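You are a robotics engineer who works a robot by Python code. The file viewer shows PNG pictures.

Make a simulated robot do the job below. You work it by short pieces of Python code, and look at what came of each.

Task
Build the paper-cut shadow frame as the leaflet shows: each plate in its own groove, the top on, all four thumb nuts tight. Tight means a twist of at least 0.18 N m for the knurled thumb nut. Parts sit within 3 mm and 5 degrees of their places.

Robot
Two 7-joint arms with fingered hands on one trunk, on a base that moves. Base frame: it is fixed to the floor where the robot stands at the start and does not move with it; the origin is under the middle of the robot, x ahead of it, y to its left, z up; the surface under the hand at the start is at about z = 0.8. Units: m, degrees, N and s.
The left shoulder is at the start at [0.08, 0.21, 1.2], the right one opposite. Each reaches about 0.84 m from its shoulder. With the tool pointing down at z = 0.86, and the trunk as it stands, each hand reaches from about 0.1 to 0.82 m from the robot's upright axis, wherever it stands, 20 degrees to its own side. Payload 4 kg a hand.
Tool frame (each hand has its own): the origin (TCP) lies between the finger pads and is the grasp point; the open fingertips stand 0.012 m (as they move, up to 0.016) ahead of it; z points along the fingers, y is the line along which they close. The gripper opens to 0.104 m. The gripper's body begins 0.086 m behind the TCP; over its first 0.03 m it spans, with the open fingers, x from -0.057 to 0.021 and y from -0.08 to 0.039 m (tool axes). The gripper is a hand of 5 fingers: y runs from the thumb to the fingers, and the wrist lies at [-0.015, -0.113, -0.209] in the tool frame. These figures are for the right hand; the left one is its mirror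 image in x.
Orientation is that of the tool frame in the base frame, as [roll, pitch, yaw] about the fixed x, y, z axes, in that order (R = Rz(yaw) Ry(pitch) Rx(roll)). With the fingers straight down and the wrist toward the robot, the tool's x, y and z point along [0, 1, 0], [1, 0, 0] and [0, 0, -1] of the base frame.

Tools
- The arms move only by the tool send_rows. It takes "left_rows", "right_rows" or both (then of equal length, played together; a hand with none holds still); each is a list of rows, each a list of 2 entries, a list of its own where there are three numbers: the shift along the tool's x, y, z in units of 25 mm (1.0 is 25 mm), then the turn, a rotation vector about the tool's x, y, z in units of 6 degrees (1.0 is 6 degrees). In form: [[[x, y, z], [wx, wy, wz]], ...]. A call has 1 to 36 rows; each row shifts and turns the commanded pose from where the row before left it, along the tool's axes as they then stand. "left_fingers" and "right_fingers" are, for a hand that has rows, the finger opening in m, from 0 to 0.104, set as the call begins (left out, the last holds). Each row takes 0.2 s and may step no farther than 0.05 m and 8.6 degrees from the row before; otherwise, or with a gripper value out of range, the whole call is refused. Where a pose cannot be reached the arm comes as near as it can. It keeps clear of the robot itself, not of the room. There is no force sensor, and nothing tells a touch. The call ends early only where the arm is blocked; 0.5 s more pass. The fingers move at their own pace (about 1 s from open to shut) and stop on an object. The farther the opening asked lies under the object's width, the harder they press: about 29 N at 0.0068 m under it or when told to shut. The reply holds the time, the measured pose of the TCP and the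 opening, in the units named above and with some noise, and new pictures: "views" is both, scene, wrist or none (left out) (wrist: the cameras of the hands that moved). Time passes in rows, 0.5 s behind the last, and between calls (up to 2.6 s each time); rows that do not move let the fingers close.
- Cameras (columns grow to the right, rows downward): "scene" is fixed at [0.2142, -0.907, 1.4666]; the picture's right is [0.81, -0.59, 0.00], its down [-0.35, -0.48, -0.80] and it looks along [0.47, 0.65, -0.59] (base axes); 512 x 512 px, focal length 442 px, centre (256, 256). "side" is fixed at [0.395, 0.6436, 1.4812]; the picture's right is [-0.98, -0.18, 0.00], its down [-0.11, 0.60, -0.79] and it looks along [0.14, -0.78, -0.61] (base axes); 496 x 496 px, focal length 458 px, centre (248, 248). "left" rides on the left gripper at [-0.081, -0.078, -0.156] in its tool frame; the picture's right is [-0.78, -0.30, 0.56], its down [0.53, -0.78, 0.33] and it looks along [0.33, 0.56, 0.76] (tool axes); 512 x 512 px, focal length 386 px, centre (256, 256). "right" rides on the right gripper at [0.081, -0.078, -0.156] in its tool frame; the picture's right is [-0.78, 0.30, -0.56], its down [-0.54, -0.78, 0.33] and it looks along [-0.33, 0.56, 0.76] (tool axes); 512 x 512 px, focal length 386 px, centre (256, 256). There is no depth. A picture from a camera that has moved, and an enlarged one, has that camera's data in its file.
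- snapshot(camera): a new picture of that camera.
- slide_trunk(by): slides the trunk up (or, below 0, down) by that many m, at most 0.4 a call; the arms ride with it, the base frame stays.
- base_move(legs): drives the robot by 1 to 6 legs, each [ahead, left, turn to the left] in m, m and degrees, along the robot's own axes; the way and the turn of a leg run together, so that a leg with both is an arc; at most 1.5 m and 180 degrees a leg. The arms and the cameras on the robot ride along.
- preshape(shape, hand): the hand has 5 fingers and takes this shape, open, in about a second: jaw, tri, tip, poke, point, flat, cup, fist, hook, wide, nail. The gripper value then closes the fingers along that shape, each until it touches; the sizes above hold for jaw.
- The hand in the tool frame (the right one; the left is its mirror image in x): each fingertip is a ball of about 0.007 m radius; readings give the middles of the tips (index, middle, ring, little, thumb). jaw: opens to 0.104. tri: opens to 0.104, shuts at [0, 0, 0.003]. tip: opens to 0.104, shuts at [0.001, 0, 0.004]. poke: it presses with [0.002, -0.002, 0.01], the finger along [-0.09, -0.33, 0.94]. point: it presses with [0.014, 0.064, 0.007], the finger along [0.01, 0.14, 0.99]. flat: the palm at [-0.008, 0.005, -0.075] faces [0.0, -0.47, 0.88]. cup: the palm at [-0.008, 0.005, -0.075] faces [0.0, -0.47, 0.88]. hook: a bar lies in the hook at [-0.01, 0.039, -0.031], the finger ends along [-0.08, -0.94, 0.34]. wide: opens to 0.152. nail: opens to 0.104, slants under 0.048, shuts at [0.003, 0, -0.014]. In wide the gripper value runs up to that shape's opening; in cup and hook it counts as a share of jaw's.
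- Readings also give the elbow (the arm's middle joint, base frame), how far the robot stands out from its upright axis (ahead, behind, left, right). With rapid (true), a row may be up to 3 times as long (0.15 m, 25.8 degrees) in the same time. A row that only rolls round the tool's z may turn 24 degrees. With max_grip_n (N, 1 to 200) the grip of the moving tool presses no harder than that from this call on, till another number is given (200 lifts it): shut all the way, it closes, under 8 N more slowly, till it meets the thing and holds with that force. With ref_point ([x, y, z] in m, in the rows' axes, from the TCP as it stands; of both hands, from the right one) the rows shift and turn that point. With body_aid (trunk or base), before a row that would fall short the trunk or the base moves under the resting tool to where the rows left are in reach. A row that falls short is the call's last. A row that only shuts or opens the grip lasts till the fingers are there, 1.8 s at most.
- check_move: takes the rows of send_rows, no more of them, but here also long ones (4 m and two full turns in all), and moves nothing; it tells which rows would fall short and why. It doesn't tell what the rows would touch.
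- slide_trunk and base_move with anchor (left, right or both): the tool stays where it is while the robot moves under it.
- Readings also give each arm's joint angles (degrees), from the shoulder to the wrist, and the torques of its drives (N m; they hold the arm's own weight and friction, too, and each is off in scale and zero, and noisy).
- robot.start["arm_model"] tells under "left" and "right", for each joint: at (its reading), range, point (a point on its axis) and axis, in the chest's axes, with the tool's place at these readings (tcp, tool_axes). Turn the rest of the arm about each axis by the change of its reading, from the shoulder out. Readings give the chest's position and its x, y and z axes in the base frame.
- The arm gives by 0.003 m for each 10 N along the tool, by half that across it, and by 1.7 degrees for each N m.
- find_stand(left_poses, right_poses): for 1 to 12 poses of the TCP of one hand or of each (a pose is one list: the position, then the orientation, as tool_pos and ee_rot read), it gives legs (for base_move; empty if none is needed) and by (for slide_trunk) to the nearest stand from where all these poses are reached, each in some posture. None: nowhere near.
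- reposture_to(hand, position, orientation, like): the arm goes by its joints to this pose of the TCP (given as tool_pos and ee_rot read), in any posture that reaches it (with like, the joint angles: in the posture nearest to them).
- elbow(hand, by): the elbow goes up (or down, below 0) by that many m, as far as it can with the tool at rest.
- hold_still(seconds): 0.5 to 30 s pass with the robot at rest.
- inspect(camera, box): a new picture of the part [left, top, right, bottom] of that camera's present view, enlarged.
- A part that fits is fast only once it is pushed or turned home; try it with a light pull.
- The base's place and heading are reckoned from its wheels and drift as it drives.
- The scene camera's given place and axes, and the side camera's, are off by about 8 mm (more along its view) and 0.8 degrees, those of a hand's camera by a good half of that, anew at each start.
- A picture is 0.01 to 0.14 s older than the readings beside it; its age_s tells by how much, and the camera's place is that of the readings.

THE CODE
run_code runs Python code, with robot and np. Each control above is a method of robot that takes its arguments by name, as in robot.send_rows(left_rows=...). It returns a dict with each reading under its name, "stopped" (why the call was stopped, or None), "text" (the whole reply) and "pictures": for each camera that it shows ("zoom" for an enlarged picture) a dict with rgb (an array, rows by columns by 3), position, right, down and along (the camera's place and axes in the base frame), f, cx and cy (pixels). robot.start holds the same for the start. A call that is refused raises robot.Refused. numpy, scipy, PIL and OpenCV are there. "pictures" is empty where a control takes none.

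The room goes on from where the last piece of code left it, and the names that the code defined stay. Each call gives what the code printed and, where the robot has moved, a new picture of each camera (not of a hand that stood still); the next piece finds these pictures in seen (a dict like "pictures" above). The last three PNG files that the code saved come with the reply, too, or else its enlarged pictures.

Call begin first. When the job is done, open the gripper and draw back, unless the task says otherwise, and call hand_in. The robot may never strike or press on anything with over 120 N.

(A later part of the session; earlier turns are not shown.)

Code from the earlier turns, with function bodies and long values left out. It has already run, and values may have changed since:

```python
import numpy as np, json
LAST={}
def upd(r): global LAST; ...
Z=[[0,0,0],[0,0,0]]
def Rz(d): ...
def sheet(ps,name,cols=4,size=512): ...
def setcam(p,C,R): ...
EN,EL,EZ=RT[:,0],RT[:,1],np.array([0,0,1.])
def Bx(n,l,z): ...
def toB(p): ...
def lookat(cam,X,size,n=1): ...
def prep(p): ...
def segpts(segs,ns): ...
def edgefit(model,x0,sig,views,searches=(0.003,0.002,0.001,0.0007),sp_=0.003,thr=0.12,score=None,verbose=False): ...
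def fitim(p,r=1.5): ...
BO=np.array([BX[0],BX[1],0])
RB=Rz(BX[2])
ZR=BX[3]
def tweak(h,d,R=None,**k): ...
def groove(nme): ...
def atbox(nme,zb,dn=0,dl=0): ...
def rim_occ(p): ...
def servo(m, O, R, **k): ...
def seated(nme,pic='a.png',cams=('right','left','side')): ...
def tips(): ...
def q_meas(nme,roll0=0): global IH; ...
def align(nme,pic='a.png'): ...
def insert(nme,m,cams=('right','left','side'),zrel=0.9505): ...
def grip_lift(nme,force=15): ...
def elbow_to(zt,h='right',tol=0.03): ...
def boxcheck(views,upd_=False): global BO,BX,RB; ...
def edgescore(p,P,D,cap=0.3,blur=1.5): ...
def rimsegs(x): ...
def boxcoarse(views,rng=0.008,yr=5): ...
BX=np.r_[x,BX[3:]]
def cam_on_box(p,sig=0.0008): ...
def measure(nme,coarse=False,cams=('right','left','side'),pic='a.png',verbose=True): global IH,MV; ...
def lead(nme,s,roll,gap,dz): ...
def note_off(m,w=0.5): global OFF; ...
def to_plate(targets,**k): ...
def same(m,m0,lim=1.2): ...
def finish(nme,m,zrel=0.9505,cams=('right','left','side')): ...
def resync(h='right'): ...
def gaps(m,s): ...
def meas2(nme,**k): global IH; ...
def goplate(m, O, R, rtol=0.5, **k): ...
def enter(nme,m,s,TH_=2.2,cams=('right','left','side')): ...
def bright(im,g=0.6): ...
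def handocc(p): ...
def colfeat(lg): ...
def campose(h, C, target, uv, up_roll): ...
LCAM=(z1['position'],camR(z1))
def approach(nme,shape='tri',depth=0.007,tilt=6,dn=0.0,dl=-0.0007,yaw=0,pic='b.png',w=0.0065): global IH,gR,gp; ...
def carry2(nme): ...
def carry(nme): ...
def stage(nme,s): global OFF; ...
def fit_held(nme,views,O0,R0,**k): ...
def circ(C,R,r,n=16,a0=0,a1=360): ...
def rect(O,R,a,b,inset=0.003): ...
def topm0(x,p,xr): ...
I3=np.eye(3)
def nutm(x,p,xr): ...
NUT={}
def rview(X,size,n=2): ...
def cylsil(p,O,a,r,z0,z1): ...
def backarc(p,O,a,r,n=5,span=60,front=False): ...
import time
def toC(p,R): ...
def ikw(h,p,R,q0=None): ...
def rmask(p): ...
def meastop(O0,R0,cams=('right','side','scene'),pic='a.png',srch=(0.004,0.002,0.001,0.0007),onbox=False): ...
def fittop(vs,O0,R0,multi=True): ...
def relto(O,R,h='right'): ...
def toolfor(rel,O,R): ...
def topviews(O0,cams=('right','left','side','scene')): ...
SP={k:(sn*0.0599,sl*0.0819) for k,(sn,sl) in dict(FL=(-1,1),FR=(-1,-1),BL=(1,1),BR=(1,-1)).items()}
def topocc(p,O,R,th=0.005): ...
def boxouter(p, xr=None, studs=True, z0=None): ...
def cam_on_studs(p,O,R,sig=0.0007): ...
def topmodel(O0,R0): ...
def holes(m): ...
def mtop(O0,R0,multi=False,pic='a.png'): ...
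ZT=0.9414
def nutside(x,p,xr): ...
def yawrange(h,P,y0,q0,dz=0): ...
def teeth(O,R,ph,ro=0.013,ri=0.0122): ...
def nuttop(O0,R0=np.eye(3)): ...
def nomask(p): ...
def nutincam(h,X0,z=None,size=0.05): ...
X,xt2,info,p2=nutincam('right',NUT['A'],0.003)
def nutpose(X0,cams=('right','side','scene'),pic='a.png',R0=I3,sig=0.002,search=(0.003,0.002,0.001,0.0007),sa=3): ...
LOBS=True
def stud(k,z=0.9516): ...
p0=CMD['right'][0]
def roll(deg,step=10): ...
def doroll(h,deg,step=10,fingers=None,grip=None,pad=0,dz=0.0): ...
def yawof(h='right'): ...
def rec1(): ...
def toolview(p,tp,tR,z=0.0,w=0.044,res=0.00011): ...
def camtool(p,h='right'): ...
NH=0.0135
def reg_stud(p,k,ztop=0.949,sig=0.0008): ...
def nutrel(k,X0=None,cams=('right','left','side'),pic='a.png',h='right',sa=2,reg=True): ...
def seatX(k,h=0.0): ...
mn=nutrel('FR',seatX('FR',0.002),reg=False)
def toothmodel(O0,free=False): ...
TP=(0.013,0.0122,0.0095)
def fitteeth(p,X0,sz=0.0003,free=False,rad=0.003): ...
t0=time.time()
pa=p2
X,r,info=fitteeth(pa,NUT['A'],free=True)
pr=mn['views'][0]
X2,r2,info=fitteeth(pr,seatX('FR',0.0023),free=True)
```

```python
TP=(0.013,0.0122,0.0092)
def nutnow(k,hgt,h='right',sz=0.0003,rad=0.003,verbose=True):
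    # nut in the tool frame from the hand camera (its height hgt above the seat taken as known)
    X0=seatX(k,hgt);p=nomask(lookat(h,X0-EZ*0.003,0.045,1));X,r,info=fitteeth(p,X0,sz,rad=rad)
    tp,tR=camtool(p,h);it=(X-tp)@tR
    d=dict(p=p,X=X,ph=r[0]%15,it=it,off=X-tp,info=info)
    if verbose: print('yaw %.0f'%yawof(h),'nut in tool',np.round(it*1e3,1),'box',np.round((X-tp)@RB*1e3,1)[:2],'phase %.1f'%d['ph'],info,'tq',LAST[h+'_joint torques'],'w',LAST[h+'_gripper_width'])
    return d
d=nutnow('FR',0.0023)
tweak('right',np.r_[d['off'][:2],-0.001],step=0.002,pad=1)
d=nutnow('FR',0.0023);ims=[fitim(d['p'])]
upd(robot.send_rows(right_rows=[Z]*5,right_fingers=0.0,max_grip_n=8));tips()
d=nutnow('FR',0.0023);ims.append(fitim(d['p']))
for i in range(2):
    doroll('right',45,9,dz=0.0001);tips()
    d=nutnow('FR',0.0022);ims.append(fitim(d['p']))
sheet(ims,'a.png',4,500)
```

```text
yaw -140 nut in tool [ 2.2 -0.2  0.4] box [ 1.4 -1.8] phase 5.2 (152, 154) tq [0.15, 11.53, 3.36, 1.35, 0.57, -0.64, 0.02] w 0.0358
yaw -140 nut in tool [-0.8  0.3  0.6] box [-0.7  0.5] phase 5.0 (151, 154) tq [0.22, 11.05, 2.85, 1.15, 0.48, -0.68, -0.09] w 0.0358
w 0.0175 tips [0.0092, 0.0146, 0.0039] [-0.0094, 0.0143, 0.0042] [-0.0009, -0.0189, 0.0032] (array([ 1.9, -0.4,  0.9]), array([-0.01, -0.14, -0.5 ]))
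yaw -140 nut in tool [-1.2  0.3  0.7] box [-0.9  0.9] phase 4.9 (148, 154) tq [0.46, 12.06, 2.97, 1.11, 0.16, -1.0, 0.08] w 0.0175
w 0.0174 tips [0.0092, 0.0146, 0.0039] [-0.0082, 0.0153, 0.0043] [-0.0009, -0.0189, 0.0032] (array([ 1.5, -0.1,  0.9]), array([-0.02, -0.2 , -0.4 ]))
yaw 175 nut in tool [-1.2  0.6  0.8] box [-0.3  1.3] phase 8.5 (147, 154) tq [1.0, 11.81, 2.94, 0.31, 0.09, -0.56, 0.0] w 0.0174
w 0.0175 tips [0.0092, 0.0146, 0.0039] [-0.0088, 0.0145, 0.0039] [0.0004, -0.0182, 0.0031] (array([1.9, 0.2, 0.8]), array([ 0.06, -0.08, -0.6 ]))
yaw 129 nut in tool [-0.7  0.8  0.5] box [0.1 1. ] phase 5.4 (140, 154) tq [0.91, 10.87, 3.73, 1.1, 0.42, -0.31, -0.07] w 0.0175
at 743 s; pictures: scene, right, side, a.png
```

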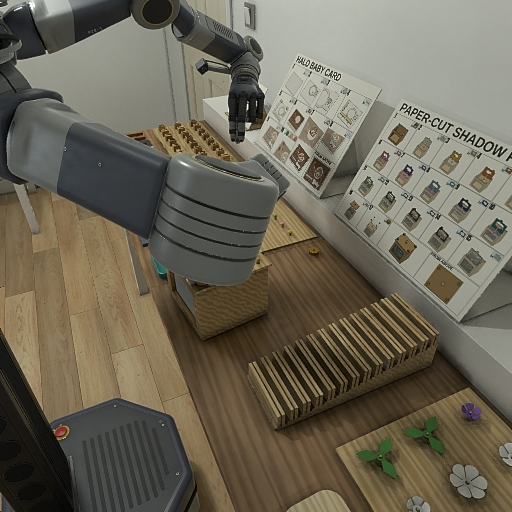

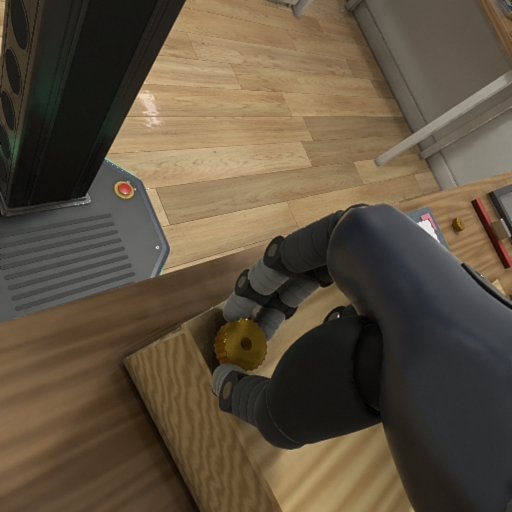

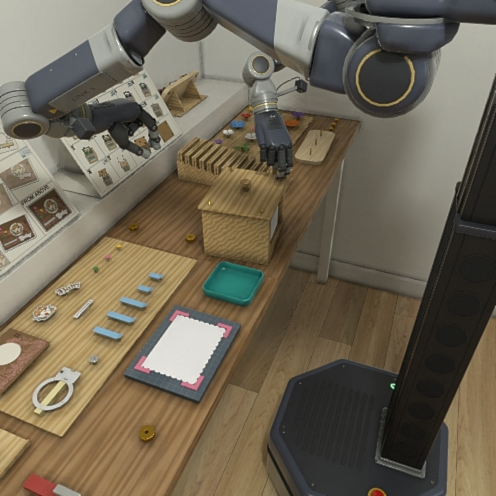

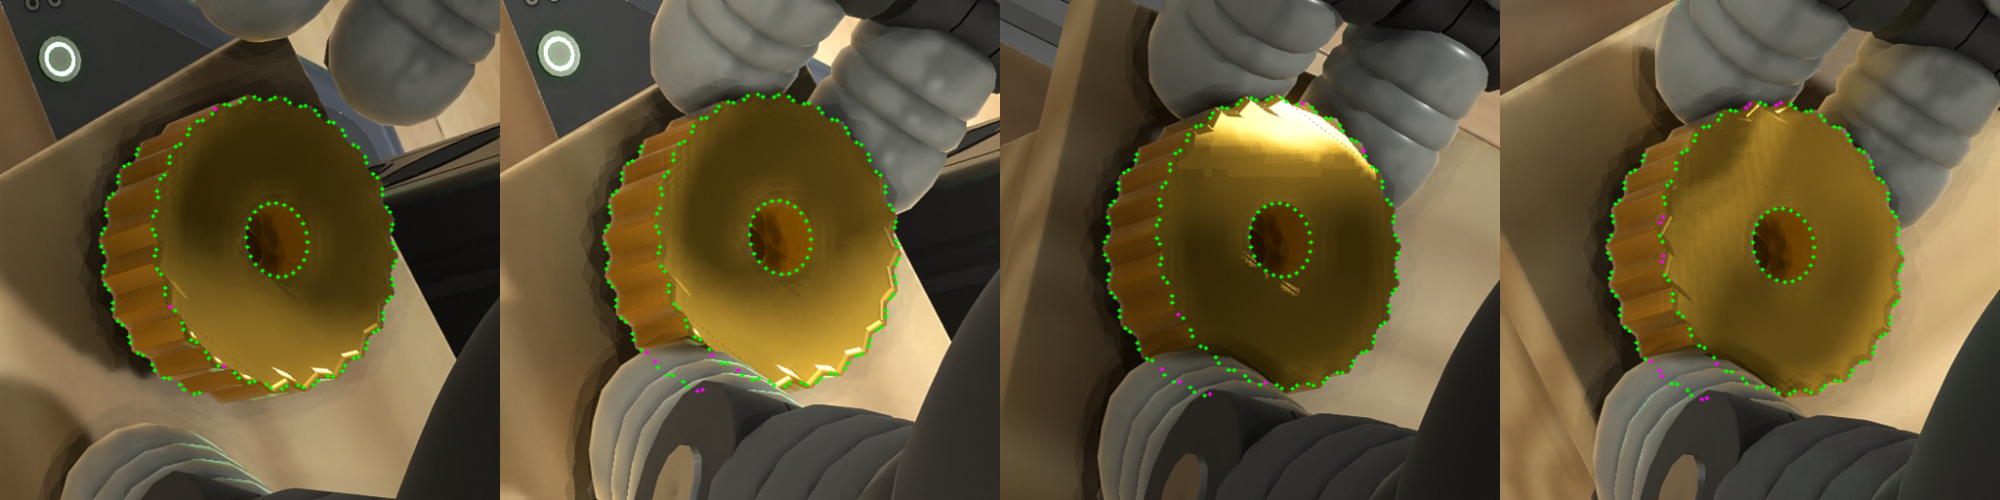

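```python
ims=[]
for a in [37.5,37.5,37.5,20]:
    doroll('right',a,9,dz=0.0001)
    d=nutnow('FR',0.002);ims.append(fitim(d['p']))
tips()
upd(robot.send_rows(right_rows=[Z]*2,right_fingers=0.038))
d=nutnow('FR',0.002)
sheet(ims,'b.png',4,500)
mn=nutrel('FR',seatX('FR',0.002),cams=('left','side','scene'),reg=False,sa=0.3)
```

```text
yaw 92 nut in tool [-0.7  1.5  1.6] box [0.8 1.5] phase 13.1 (143, 154) tq [0.74, 9.79, 3.22, 1.93, 0.35, 0.0, 0.08] w 0.0172
yaw 55 nut in tool [0.4 0.8 0.3] box [0.2 0.8] phase 4.6 (131, 154) tq [0.02, 8.34, 3.27, 4.06, 0.07, 0.56, 0.05] w 0.0182
yaw 17 nut in tool [ 0.  -0.1  0.5] box [-0.1 -0. ] phase 14.3 (139, 154) tq [-0.1, 4.08, 1.53, 6.62, -0.4, 0.64, 0.03] w 0.0194
yaw -3 nut in tool [0.  0.2 0.9] box [ 0.2 -0. ] phase 8.2 (134, 154) tq [-1.0, 3.21, 1.18, 6.33, -0.45, 0.62, 0.08] w 0.0182
w 0.0182 tips [0.0079, 0.0152, 0.0027] [-0.0086, 0.0148, 0.0043] [-0.0003, -0.0195, 0.003] (array([ 1.1, -1.7,  0.8]), array([ 0.18, -0.41, -0.6 ]))
yaw -3 nut in tool [-0.1  0.3  0.1] box [ 0.3 -0.1] phase 8.7 (140, 154) tq [-0.36, 3.61, 1.69, 5.16, -0.69, 0.47, 0.0] w 0.0375
yaw -3 nut-seat [-0.2 -1.9  1.9] n [-0.1  0.1] inhand [ 0.4  0.6 -0.3] [78, 46, 76] tcp [-0.8 -2.2  1.6] tq [-0.69, 0.47, 0.0] w 0.0375
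at 751 s; pictures: scene, right, side, b.png, a.png
```

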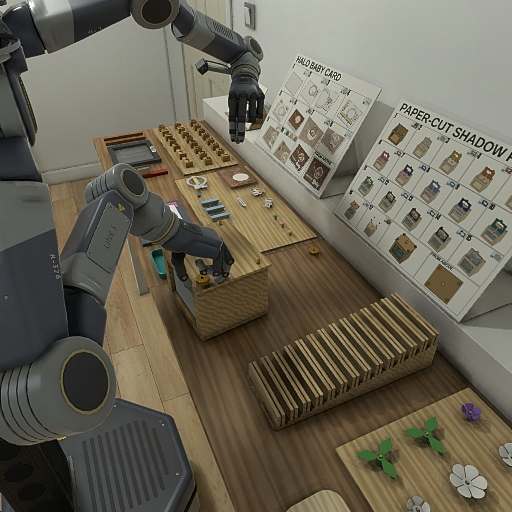

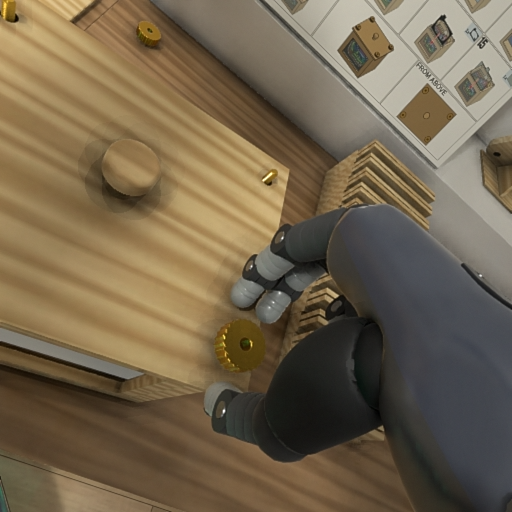

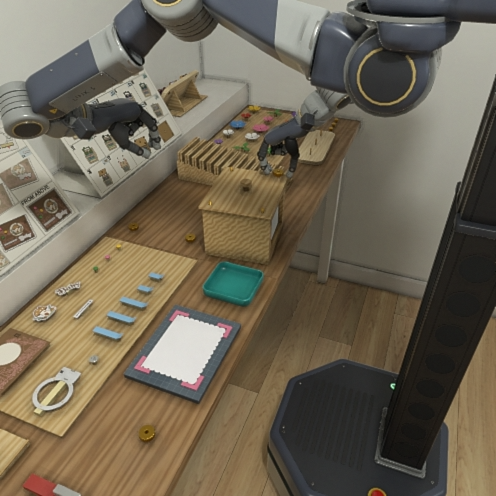

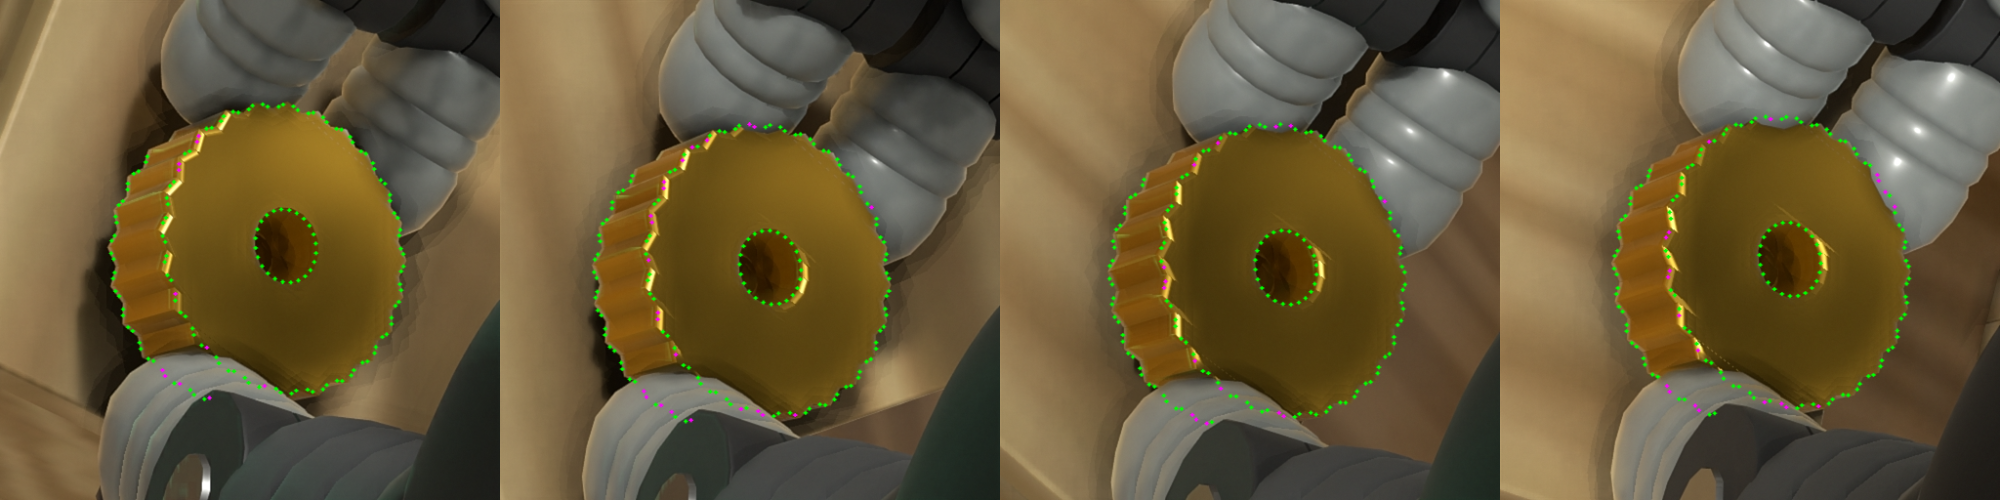

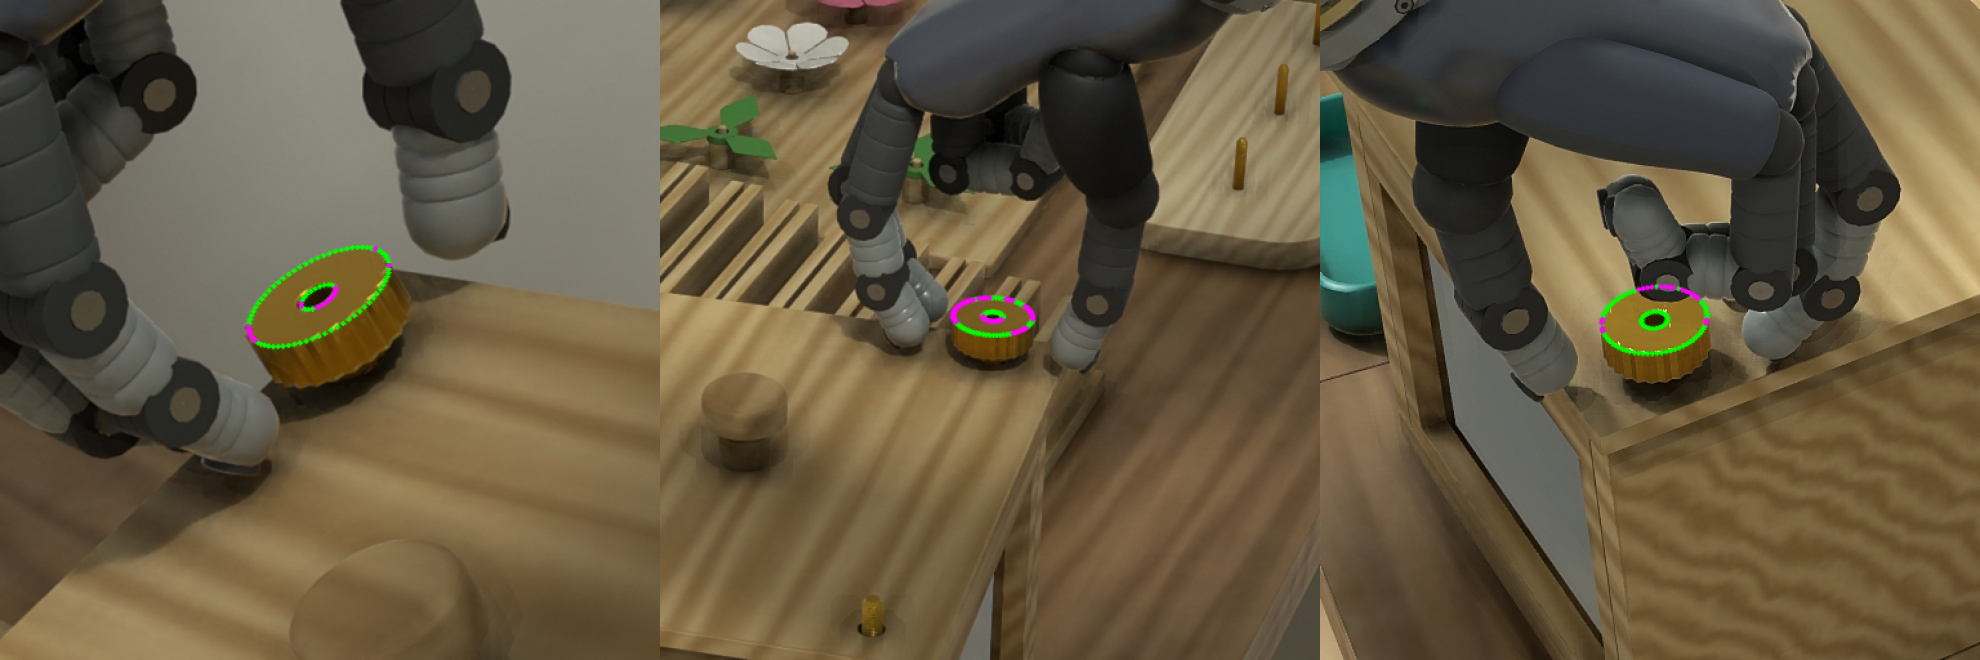

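```python
DONE=set()
def boxm2(x,p,xr):
    O=np.array([x[0],x[1],0]);R=Rz(x[2]);f=lambda *a:O+R@np.array(a)
    c=(p['position']-np.array([xr[0],xr[1],0]))@Rz(xr[2]);on,ol=BX[7],BX[6];S=[]
    for k,(n,l) in SP.items():
        if k not in DONE: S+=cylsil(p,f(n,l,0),EZ,0.00295,ZT+0.001,0.949)*2
    for sn in(1,-1):
        for sl in(1,-1):
            if (sn*c[0]>on)!=(sl*c[1]>ol): S.append((f(sn*on,sl*ol,0.815),f(sn*on,sl*ol,ZR-0.02)))
    return S
def boxfit(cams=('side','scene'),upd_=True,pic=None,vs=None,srch=(0.003,0.0015,0.001,0.0007)):
    global BX,BO,RB
    if vs is None:
        vs=[]
        for c in cams:
            p=lookat(c,Bx(0,0,0.89),0.27,2)
            if c=='left' and LOBS: setcam(p,*LCAM)
            vs.append(p)
    x,sd,info=edgefit(boxm2,BX[:3],[.003,.003,1.5],vs,searches=srch,sp_=0.002)
    print('box shift',np.round(np.r_[x[:2]-BX[:2],0]@RB*1e3,1)[:2],'yaw',round(x[2]-BX[2],2),info,np.round(sd*[1e3,1e3,1],2))
    if pic: sheet([fitim(p) for p in vs],pic,len(vs),min(900,2000//len(vs)))
    if upd_: BX=np.r_[x,BX[3:]];BO=np.array([BX[0],BX[1],0]);RB=Rz(BX[2])
    return x
DONE.add('FR');BX13=BX.copy()
boxfit(('side','scene','left'),pic='a.png')
```

```text
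box shift [-1.  -2.2] yaw 0.32 [(105, 136), (103, 136), (17, 136)] [0.05 0.11 0.04]
at 751 s; pictures: a.png
```

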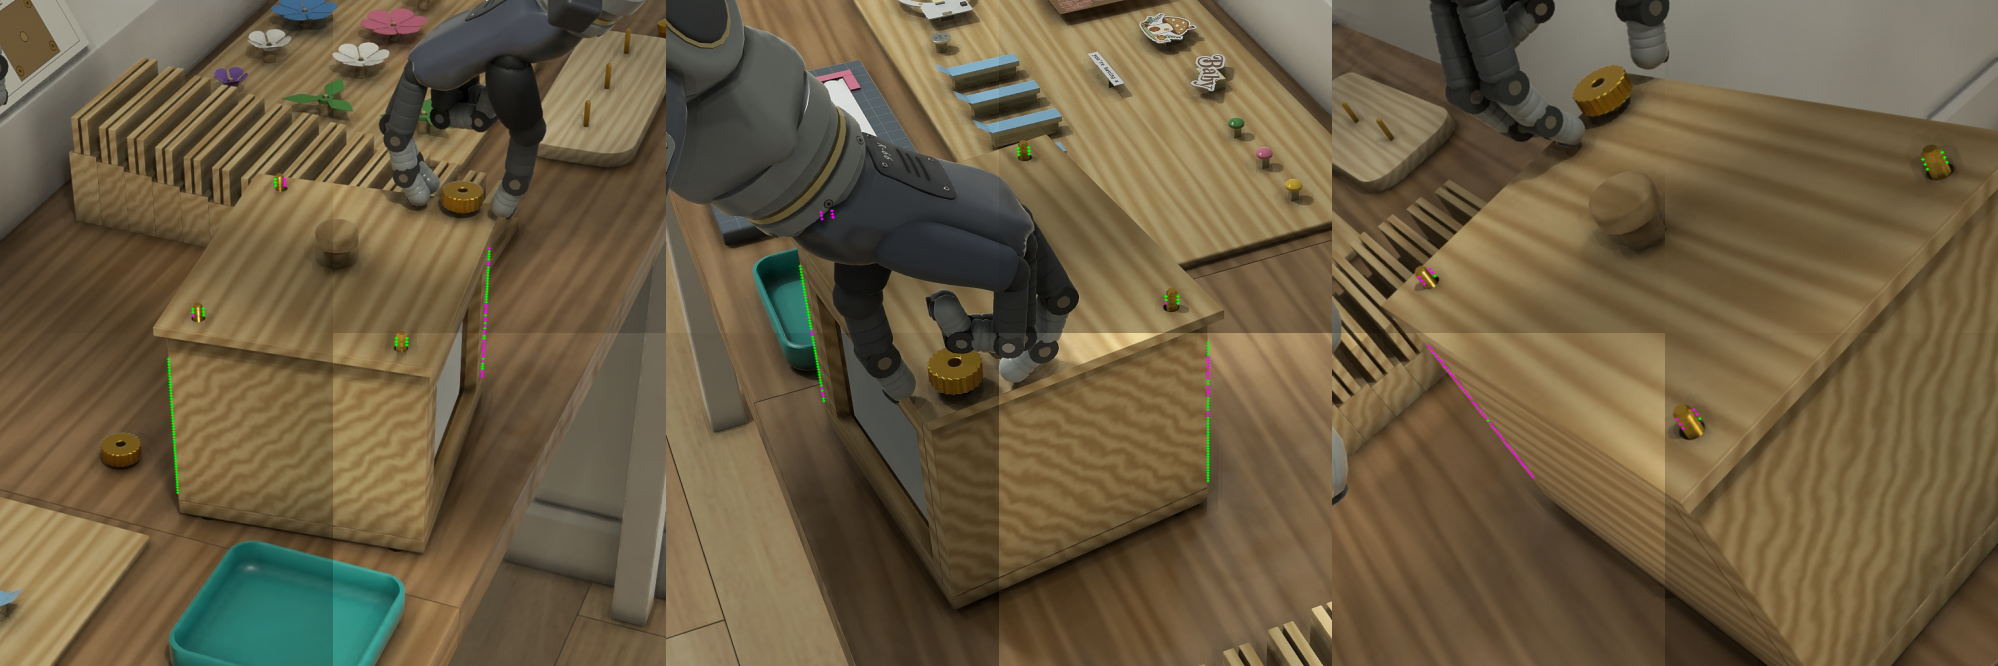

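```python
def windback(k,hgt,deg,h='right',ztarget=-0.0003,bias=(0,0)):
    # open fingers, turn anticlockwise, centre on the nut
    doroll(h,-deg,16,fingers=0.040,dz=-0.001)
    d=nutnow(k,hgt,h)
    tweak(h,np.r_[d['off'][:2]*0.75+np.array(bias),-(d['it'][2]-ztarget)*0.8],step=0.002,fingers=0.032,pad=0)
    return nutnow(k,hgt,h)
def stroke(k,hgt,steps,grip=8,h='right',close=True,step=9,pic='b.png'):
    ims=[]
    if close:
        upd(robot.send_rows(**{h+'_rows':[Z]*4,h+'_fingers':0.0,'max_grip_n':grip}))
    d=nutnow(k,hgt,h);ph=d['ph'];ims.append(fitim(d['p']));tot=0
    for a in steps:
        doroll(h,a,step,dz=a/360*0.001,grip=grip)
        d=nutnow(k,hgt,h);ims.append(fitim(d['p']))
        slip=(d['ph']-(ph-a)+7.5)%15-7.5;moved=(ph-d['ph']+7.5)%15-7.5
        print('      turned %.1f: phase lag %.1f (mod 15), moved %.1f (mod 15)'%(a,slip,moved));ph=d['ph']
    if pic: sheet(ims,pic,min(len(ims),5),400)
    return d
def release(k,hgt,h='right',cams=('left','side','scene')):
    upd(robot.send_rows(**{h+'_rows':[Z]*2,h+'_fingers':0.040}))
    d=nutnow(k,hgt,h)
    return nutrel(k,seatX(k,hgt),cams=cams,reg=False,sa=0.3,h=h)
d=windback('FR',0.0018,222.5)
d=stroke('FR',0.0016,[52.5,52.5,52.5,52.5,12.5])
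mn=release('FR',0.0013)
```

```text
yaw -140 nut in tool [0.4 0.7 1.7] box [-0.4 -0.7] phase 8.9 (148, 154) tq [0.01, 11.24, 3.77, 1.34, 0.6, -0.6, 0.02] w 0.039
yaw -140 nut in tool [ 0.2  0.  -0.4] box [ 0.1 -0.2] phase 8.9 (147, 154) tq [-0.08, 11.05, 3.29, 1.57, 0.61, -0.68, 0.02] w 0.0321
yaw -140 nut in tool [ 0.3 -0.1  0.5] box [ 0.3 -0.2] phase 8.6 (147, 154) tq [-0.24, 12.16, 3.79, 0.83, 0.05, -0.23, -0.04] w 0.0174
yaw 167 nut in tool [ 0.5 -0.6 -0.3] box [ 0.4 -0.7] phase 2.6 (145, 152) tq [0.76, 11.51, 4.07, 0.62, 0.31, -0.18, 0.06] w 0.0174
      turned 52.5: phase lag 1.5 (mod 15), moved 6.0 (mod 15)
yaw 114 nut in tool [ 0.5 -0.3 -0.1] box [-0.4 -0.4] phase 9.5 (142, 152) tq [1.08, 10.46, 3.16, 1.63, 0.36, -0.3, 0.06] w 0.0183
      turned 52.5: phase lag -0.6 (mod 15), moved -6.9 (mod 15)
yaw 62 nut in tool [0.9 0.2 1.1] box [-0.7  0.6] phase 0.2 (137, 154) tq [-0.03, 8.13, 2.82, 3.53, 0.19, 0.5, 0.08] w 0.0176
      turned 52.5: phase lag -1.8 (mod 15), moved -5.7 (mod 15)
yaw 9 nut in tool [ 1.2 -0.9  0.3] box [-1.   1.2] phase 7.9 (132, 154) tq [-0.71, 3.69, 1.67, 6.0, -0.19, 0.61, 0.0] w 0.0162
      turned 52.5: phase lag 0.2 (mod 15), moved 7.3 (mod 15)
yaw -3 nut in tool [ 0.6 -0.4  0.8] box [-0.3  0.7] phase 10.5 (134, 154) tq [-1.32, 2.93, 1.42, 6.43, -0.25, 0.85, 0.16] w 0.0179
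      turned 12.5: phase lag 0.2 (mod 15), moved -2.7 (mod 15)
yaw -3 nut in tool [-0.4  0.3  1.9] box [ 0.3 -0.4] phase 10.6 (144, 154) tq [0.15, 4.08, 1.56, 5.52, -0.63, 0.43, 0.02] w 0.0412
yaw -3 nut-seat [-0.2  0.4  1.3] n [-0.1  0.1] inhand [-0.3 -1.   1.7] [79, 70, 82] tcp [0.9 0.6 3. ] tq [-0.63, 0.43, 0.02] w 0.0412
at 766 s; pictures: scene, right, side, b.png, a.png
```

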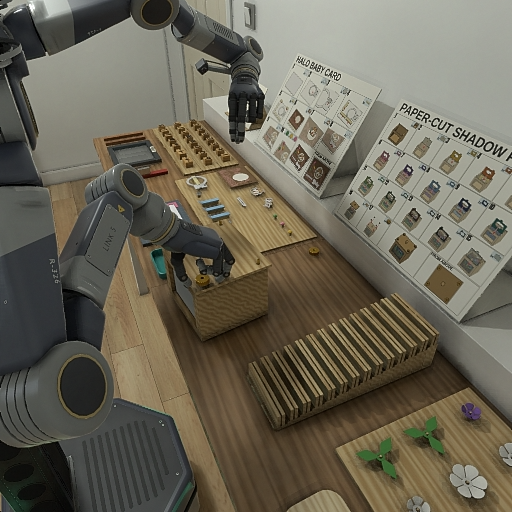

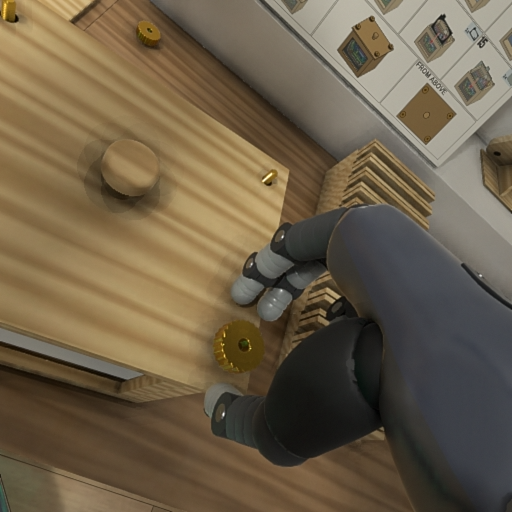

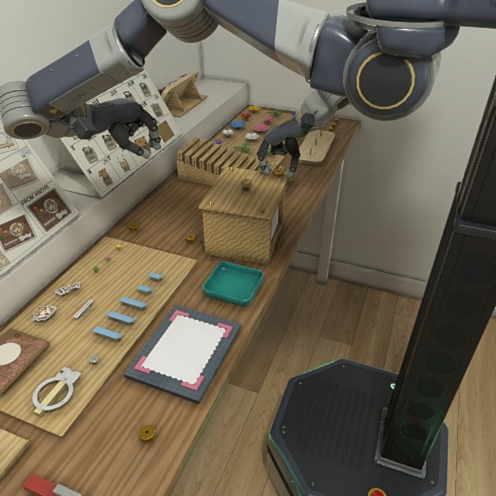

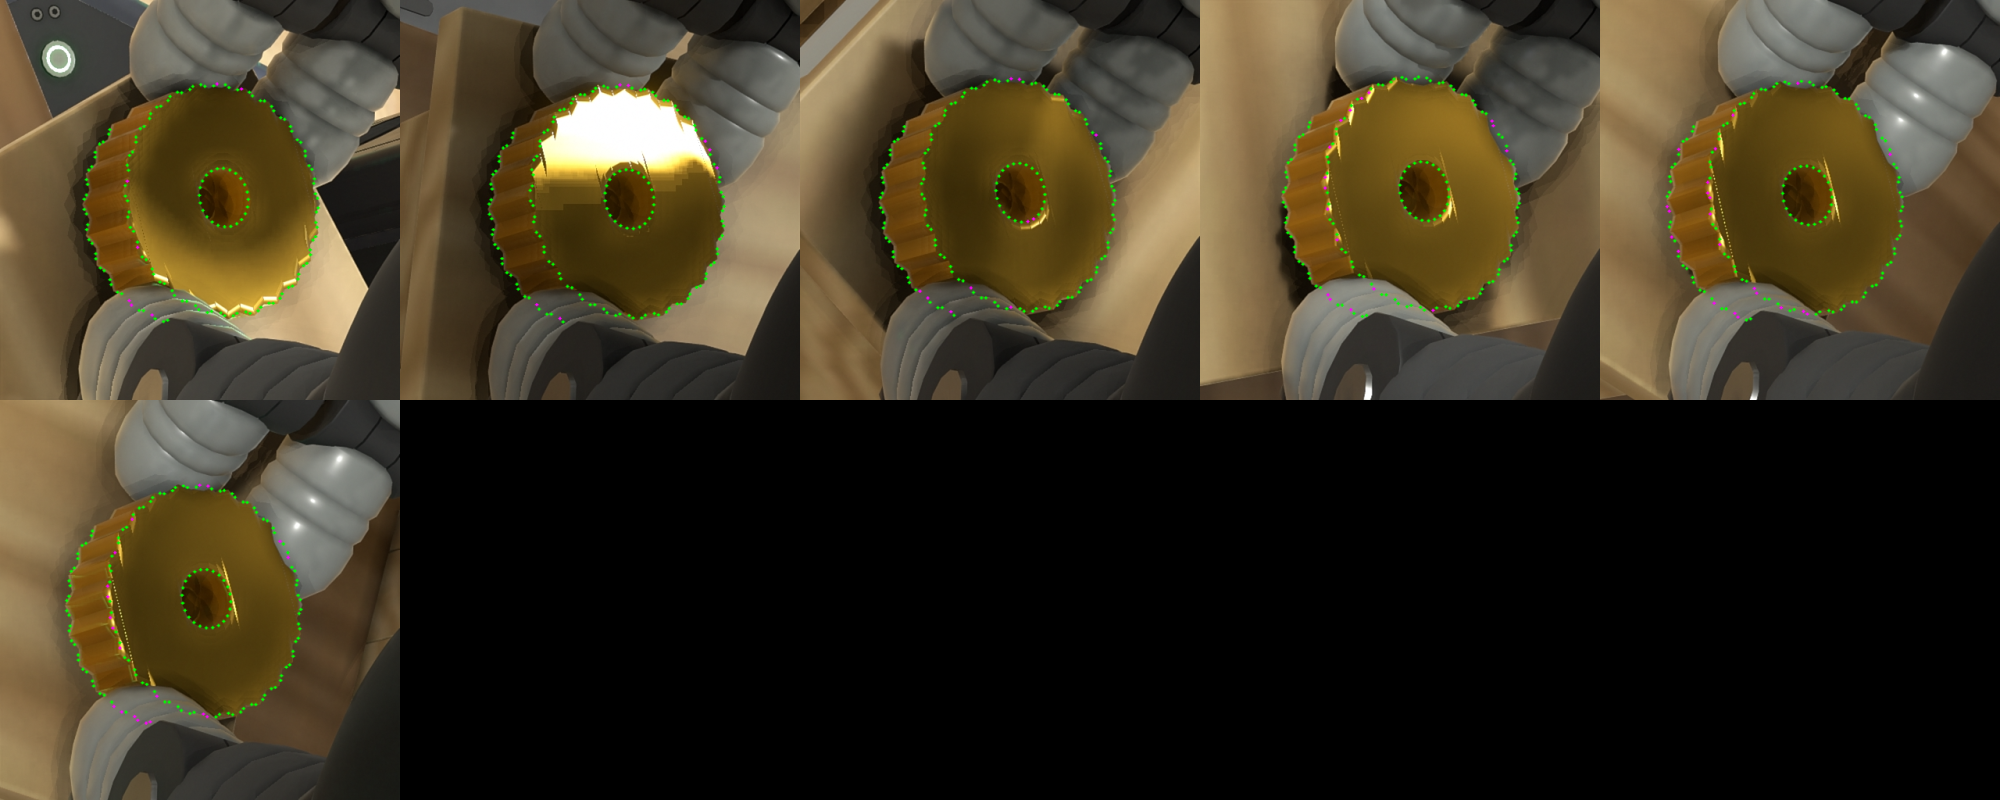

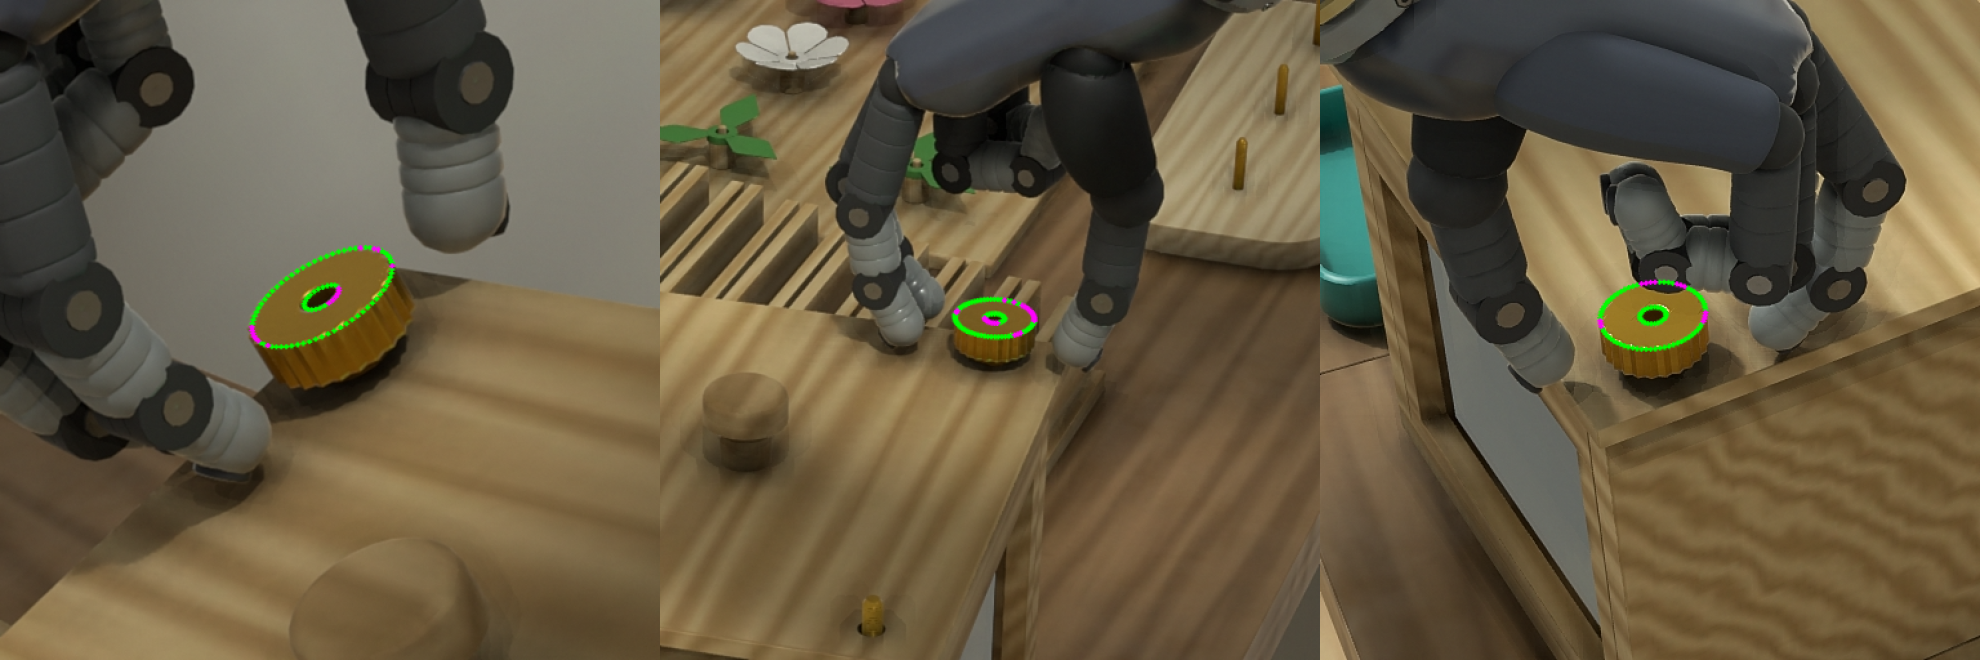

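```python
d=windback('FR',0.0013,222.5,ztarget=-0.0008)
d=stroke('FR',0.0010,[52.5,52.5,52.5,37.5,22.5])
mn=release('FR',0.0007)
```

```text
yaw -140 nut in tool [-0.3  0.8  2.3] box [-0.8 -0.2] phase 10.7 (149, 152) tq [-0.07, 11.6, 3.64, 0.88, 0.61, -0.72, -0.07] w 0.0407
yaw -140 nut in tool [-0.7  0.7 -0.5] box [-0.9  0.2] phase 11.2 (153, 154) tq [0.06, 11.25, 2.97, 1.21, 0.57, -0.65, -0.03] w 0.0339
yaw -140 nut in tool [-0.9  1.3  0.1] box [-1.6 -0. ] phase 11.2 (149, 154) tq [-0.24, 11.38, 3.49, 1.81, 0.79, -0.8, 0.01] w 0.0181
yaw 167 nut in tool [-0.4  0.5 -1. ] box [-0.3  0.5] phase 5.8 (143, 154) tq [-0.25, 10.21, 3.94, 1.88, 1.15, -0.35, -0.03] w 0.0178
      turned 52.5: phase lag 2.1 (mod 15), moved 5.4 (mod 15)
yaw 115 nut in tool [-0.7  0.9 -0.3] box [0.3 1.1] phase 14.3 (148, 154) tq [-0.24, 9.49, 4.55, 2.65, 0.89, 0.21, 0.0] w 0.0178
      turned 52.5: phase lag 1.0 (mod 15), moved 6.5 (mod 15)
yaw 62 nut in tool [-0.6  1.3 -0.2] box [1.2 0.7] phase 8.4 (135, 154) tq [-0.4, 8.75, 3.78, 3.03, 0.09, 0.68, 0.01] w 0.0183
      turned 52.5: phase lag 1.6 (mod 15), moved 5.9 (mod 15)
yaw 24 nut in tool [-0.3  1.  -0.2] box [1.  0.1] phase 1.5 (138, 154) tq [0.05, 5.22, 2.68, 5.41, -0.66, 0.77, 0.02] w 0.0183
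      turned 37.5: phase lag 0.6 (mod 15), moved 6.9 (mod 15)
yaw 2 nut in tool [-0.   1.   0.1] box [ 1.  -0.1] phase 9.0 (138, 154) tq [-0.3, 4.47, 2.65, 5.8, -0.98, 0.11, -0.04] w 0.0183
      turned 22.5: phase lag -0.1 (mod 15), moved -7.4 (mod 15)
yaw 2 nut in tool [0.6 1.1 0.9] box [1.1 0.6] phase 9.0 (145, 154) tq [-0.3, 4.12, 1.85, 5.57, -0.63, 0.5, -0.03] w 0.04
yaw 2 nut-seat [-0.2  0.4  0.7] n [-0.1  0.1] inhand [0.1 1.9 1.8] [79, 62, 80] tcp [-2.   0.4  2.5] tq [-0.63, 0.5, -0.03] w 0.04
at 781 s; pictures: scene, right, side, b.png, a.png
```

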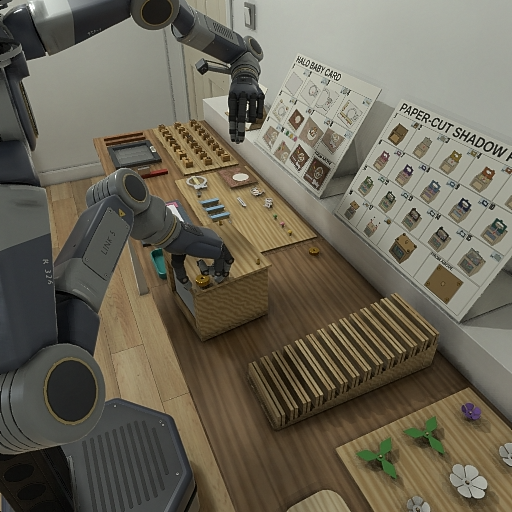

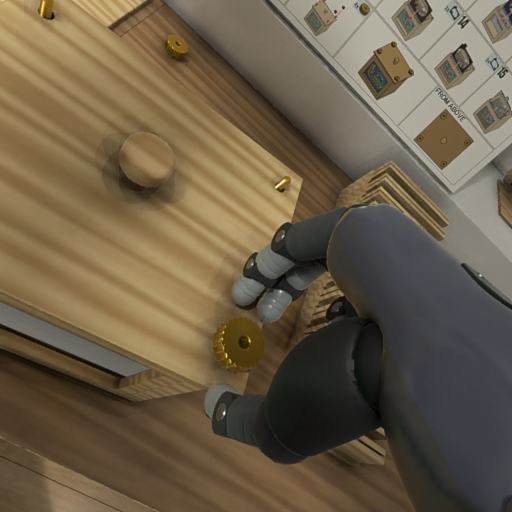

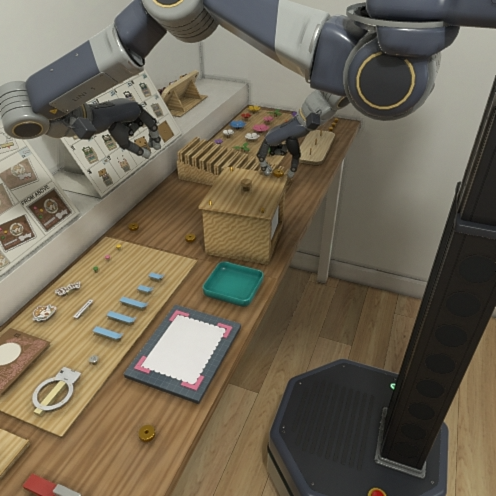

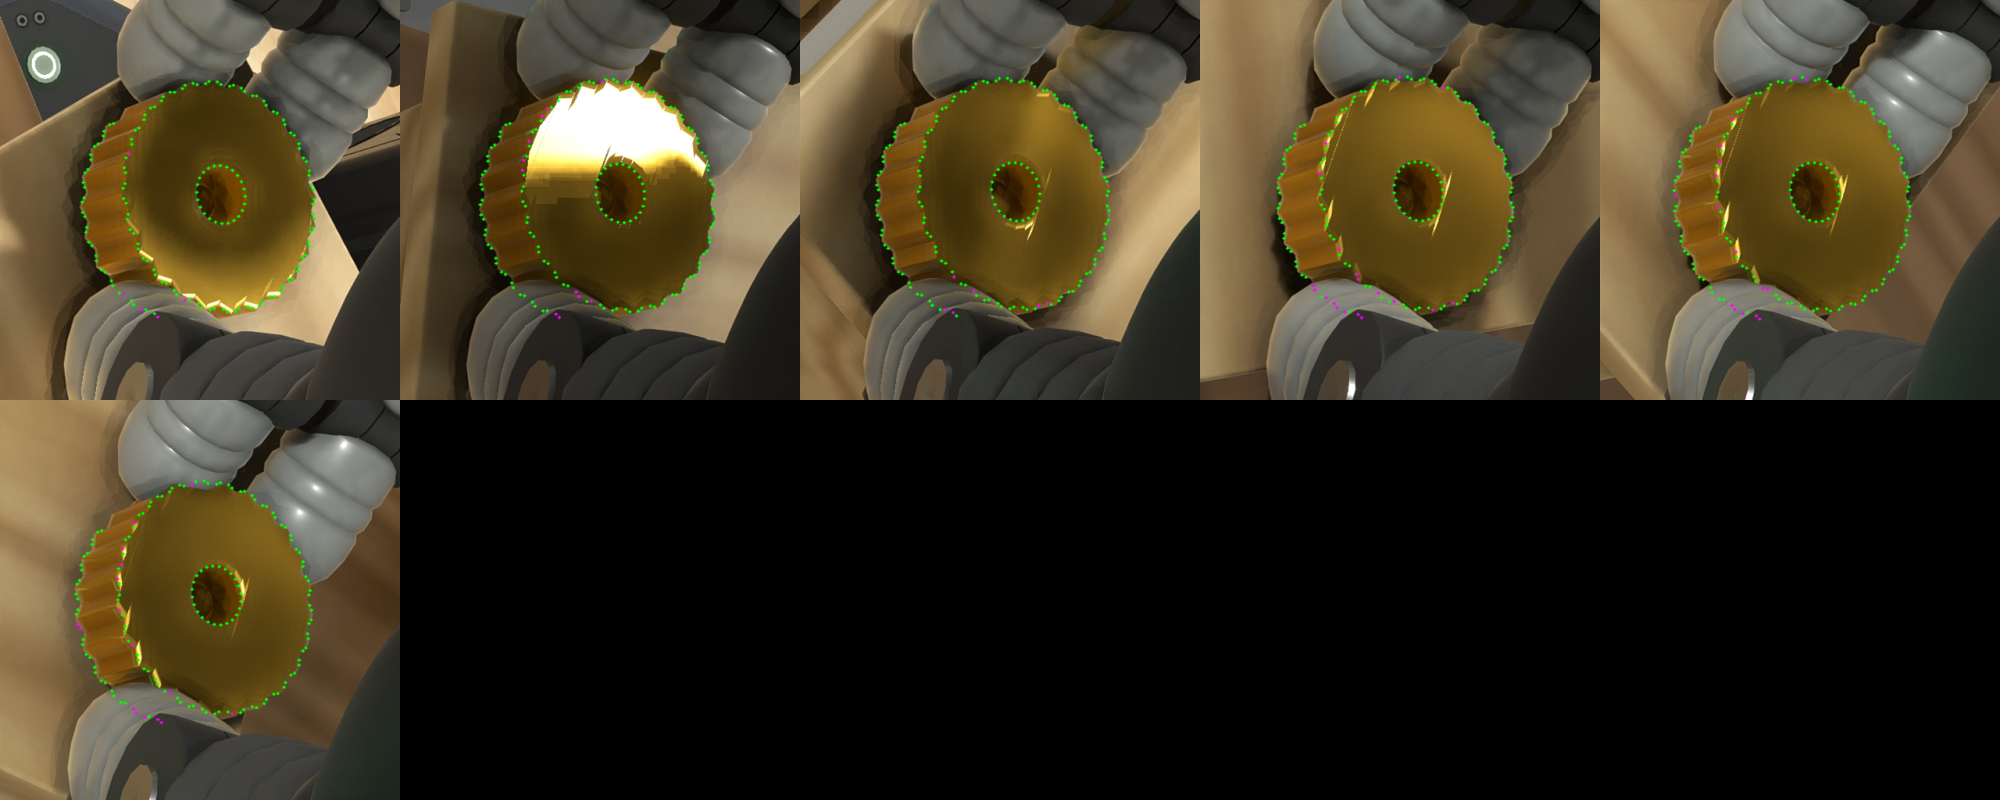

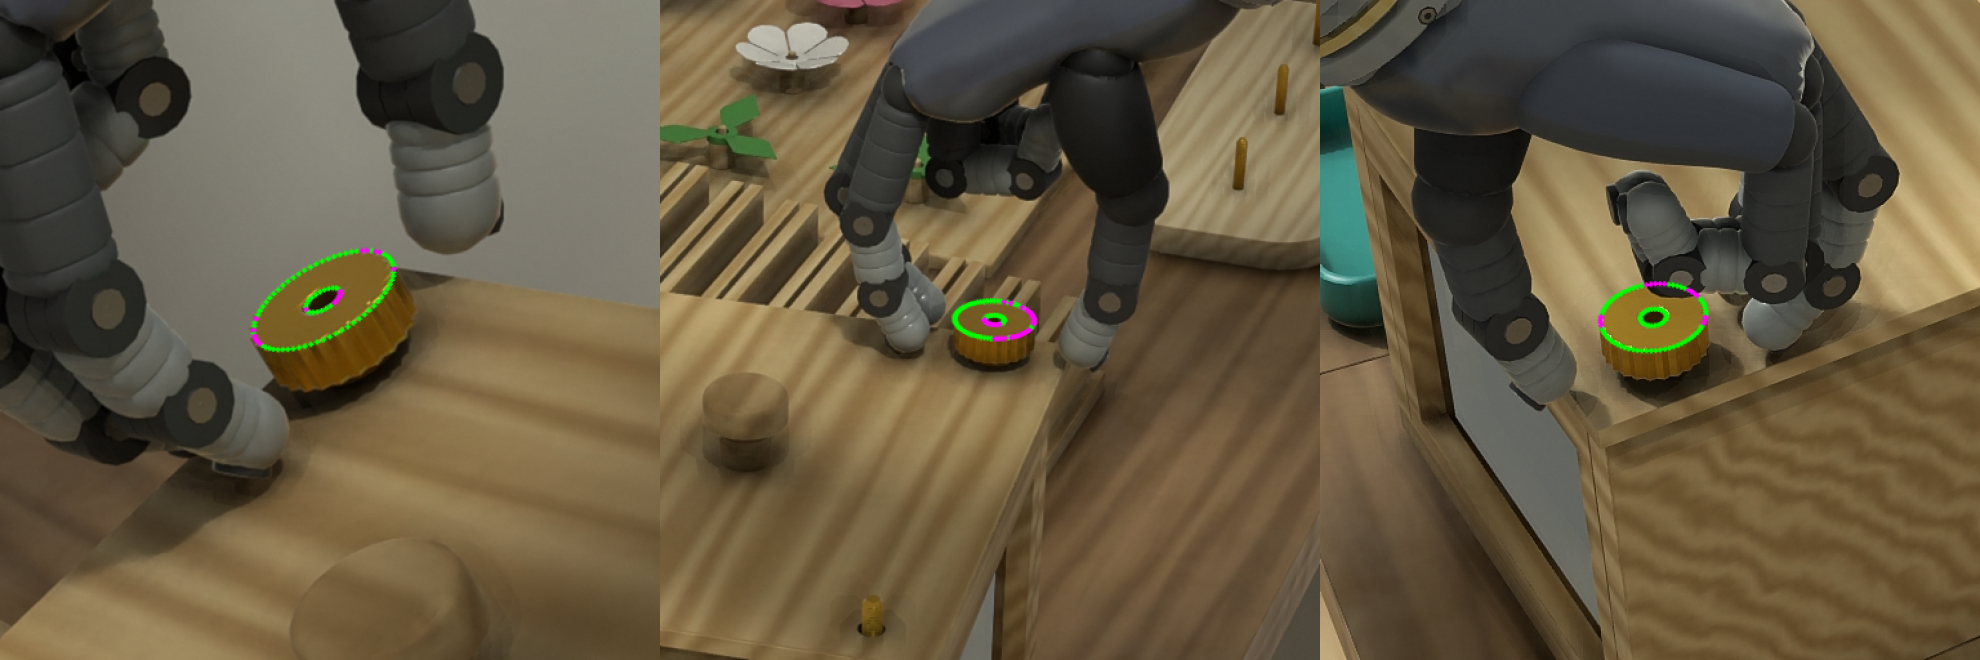

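```python
def stroke(k,hgt,steps,grip=8,h='right',close=True,step=9,pic='b.png',stop=4.0):
    ims=[]
    if close:
        upd(robot.send_rows(**{h+'_rows':[Z]*4,h+'_fingers':0.0,'max_grip_n':grip}))
    d=nutnow(k,hgt,h);ph=d['ph'];ims.append(fitim(d['p']));tot=0;stalled=False
    for a in steps:
        doroll(h,a,step,dz=a/360*0.001,grip=grip);tot+=a
        d=nutnow(k,hgt,h,verbose=False);ims.append(fitim(d['p']))
        slip=(d['ph']-(ph-a)+7.5)%15-7.5;moved=(ph-d['ph']+7.5)%15-7.5
        print('  yaw %.0f turned %.1f: lag %.1f, moved %.1f (mod 15)'%(yawof(h),a,slip,moved),'it',np.round(d['it']*1e3,1),d['info'][0],LAST[h+'_joint torques'],LAST[h+'_gripper_width']);ph=d['ph']
        if abs(slip)>stop: stalled=True;break
    if pic: sheet(ims,pic,min(len(ims),5),400)
    d['tot']=tot;d['stalled']=stalled
    return d
d=windback('FR',0.0007,217.5,ztarget=-0.0002)
d=stroke('FR',0.0004,[37.5]*5+[22.5])
if not d['stalled']: mn=release('FR',0.0001)
```

```text
yaw -140 nut in tool [0.1 0.9 1.2] box [-0.7 -0.6] phase 8.6 (152, 154) tq [0.19, 11.8, 3.74, 1.55, 0.67, -0.68, 0.01] w 0.0401
yaw -140 nut in tool [ 0.4 -0.3  0. ] box [ 0.5 -0.1] phase 8.7 (150, 154) tq [0.46, 11.09, 2.94, 1.55, 0.51, -0.62, 0.02] w 0.0357
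yaw -140 nut in tool [-0.1 -0.8  0.2] box [0.6 0.5] phase 8.7 (147, 154) tq [-0.34, 11.33, 3.63, 1.4, 0.5, -0.35, -0.03] w 0.0195
  yaw -178 turned 37.5: lag 4.7, moved 2.8 (mod 15) it [-0.4 -0.6  1. ] 150 [-0.14, 11.27, 4.58, 1.12, 0.83, -0.46, 0.02] 0.0194
at 789 s; pictures: scene, right, side, b.png
```

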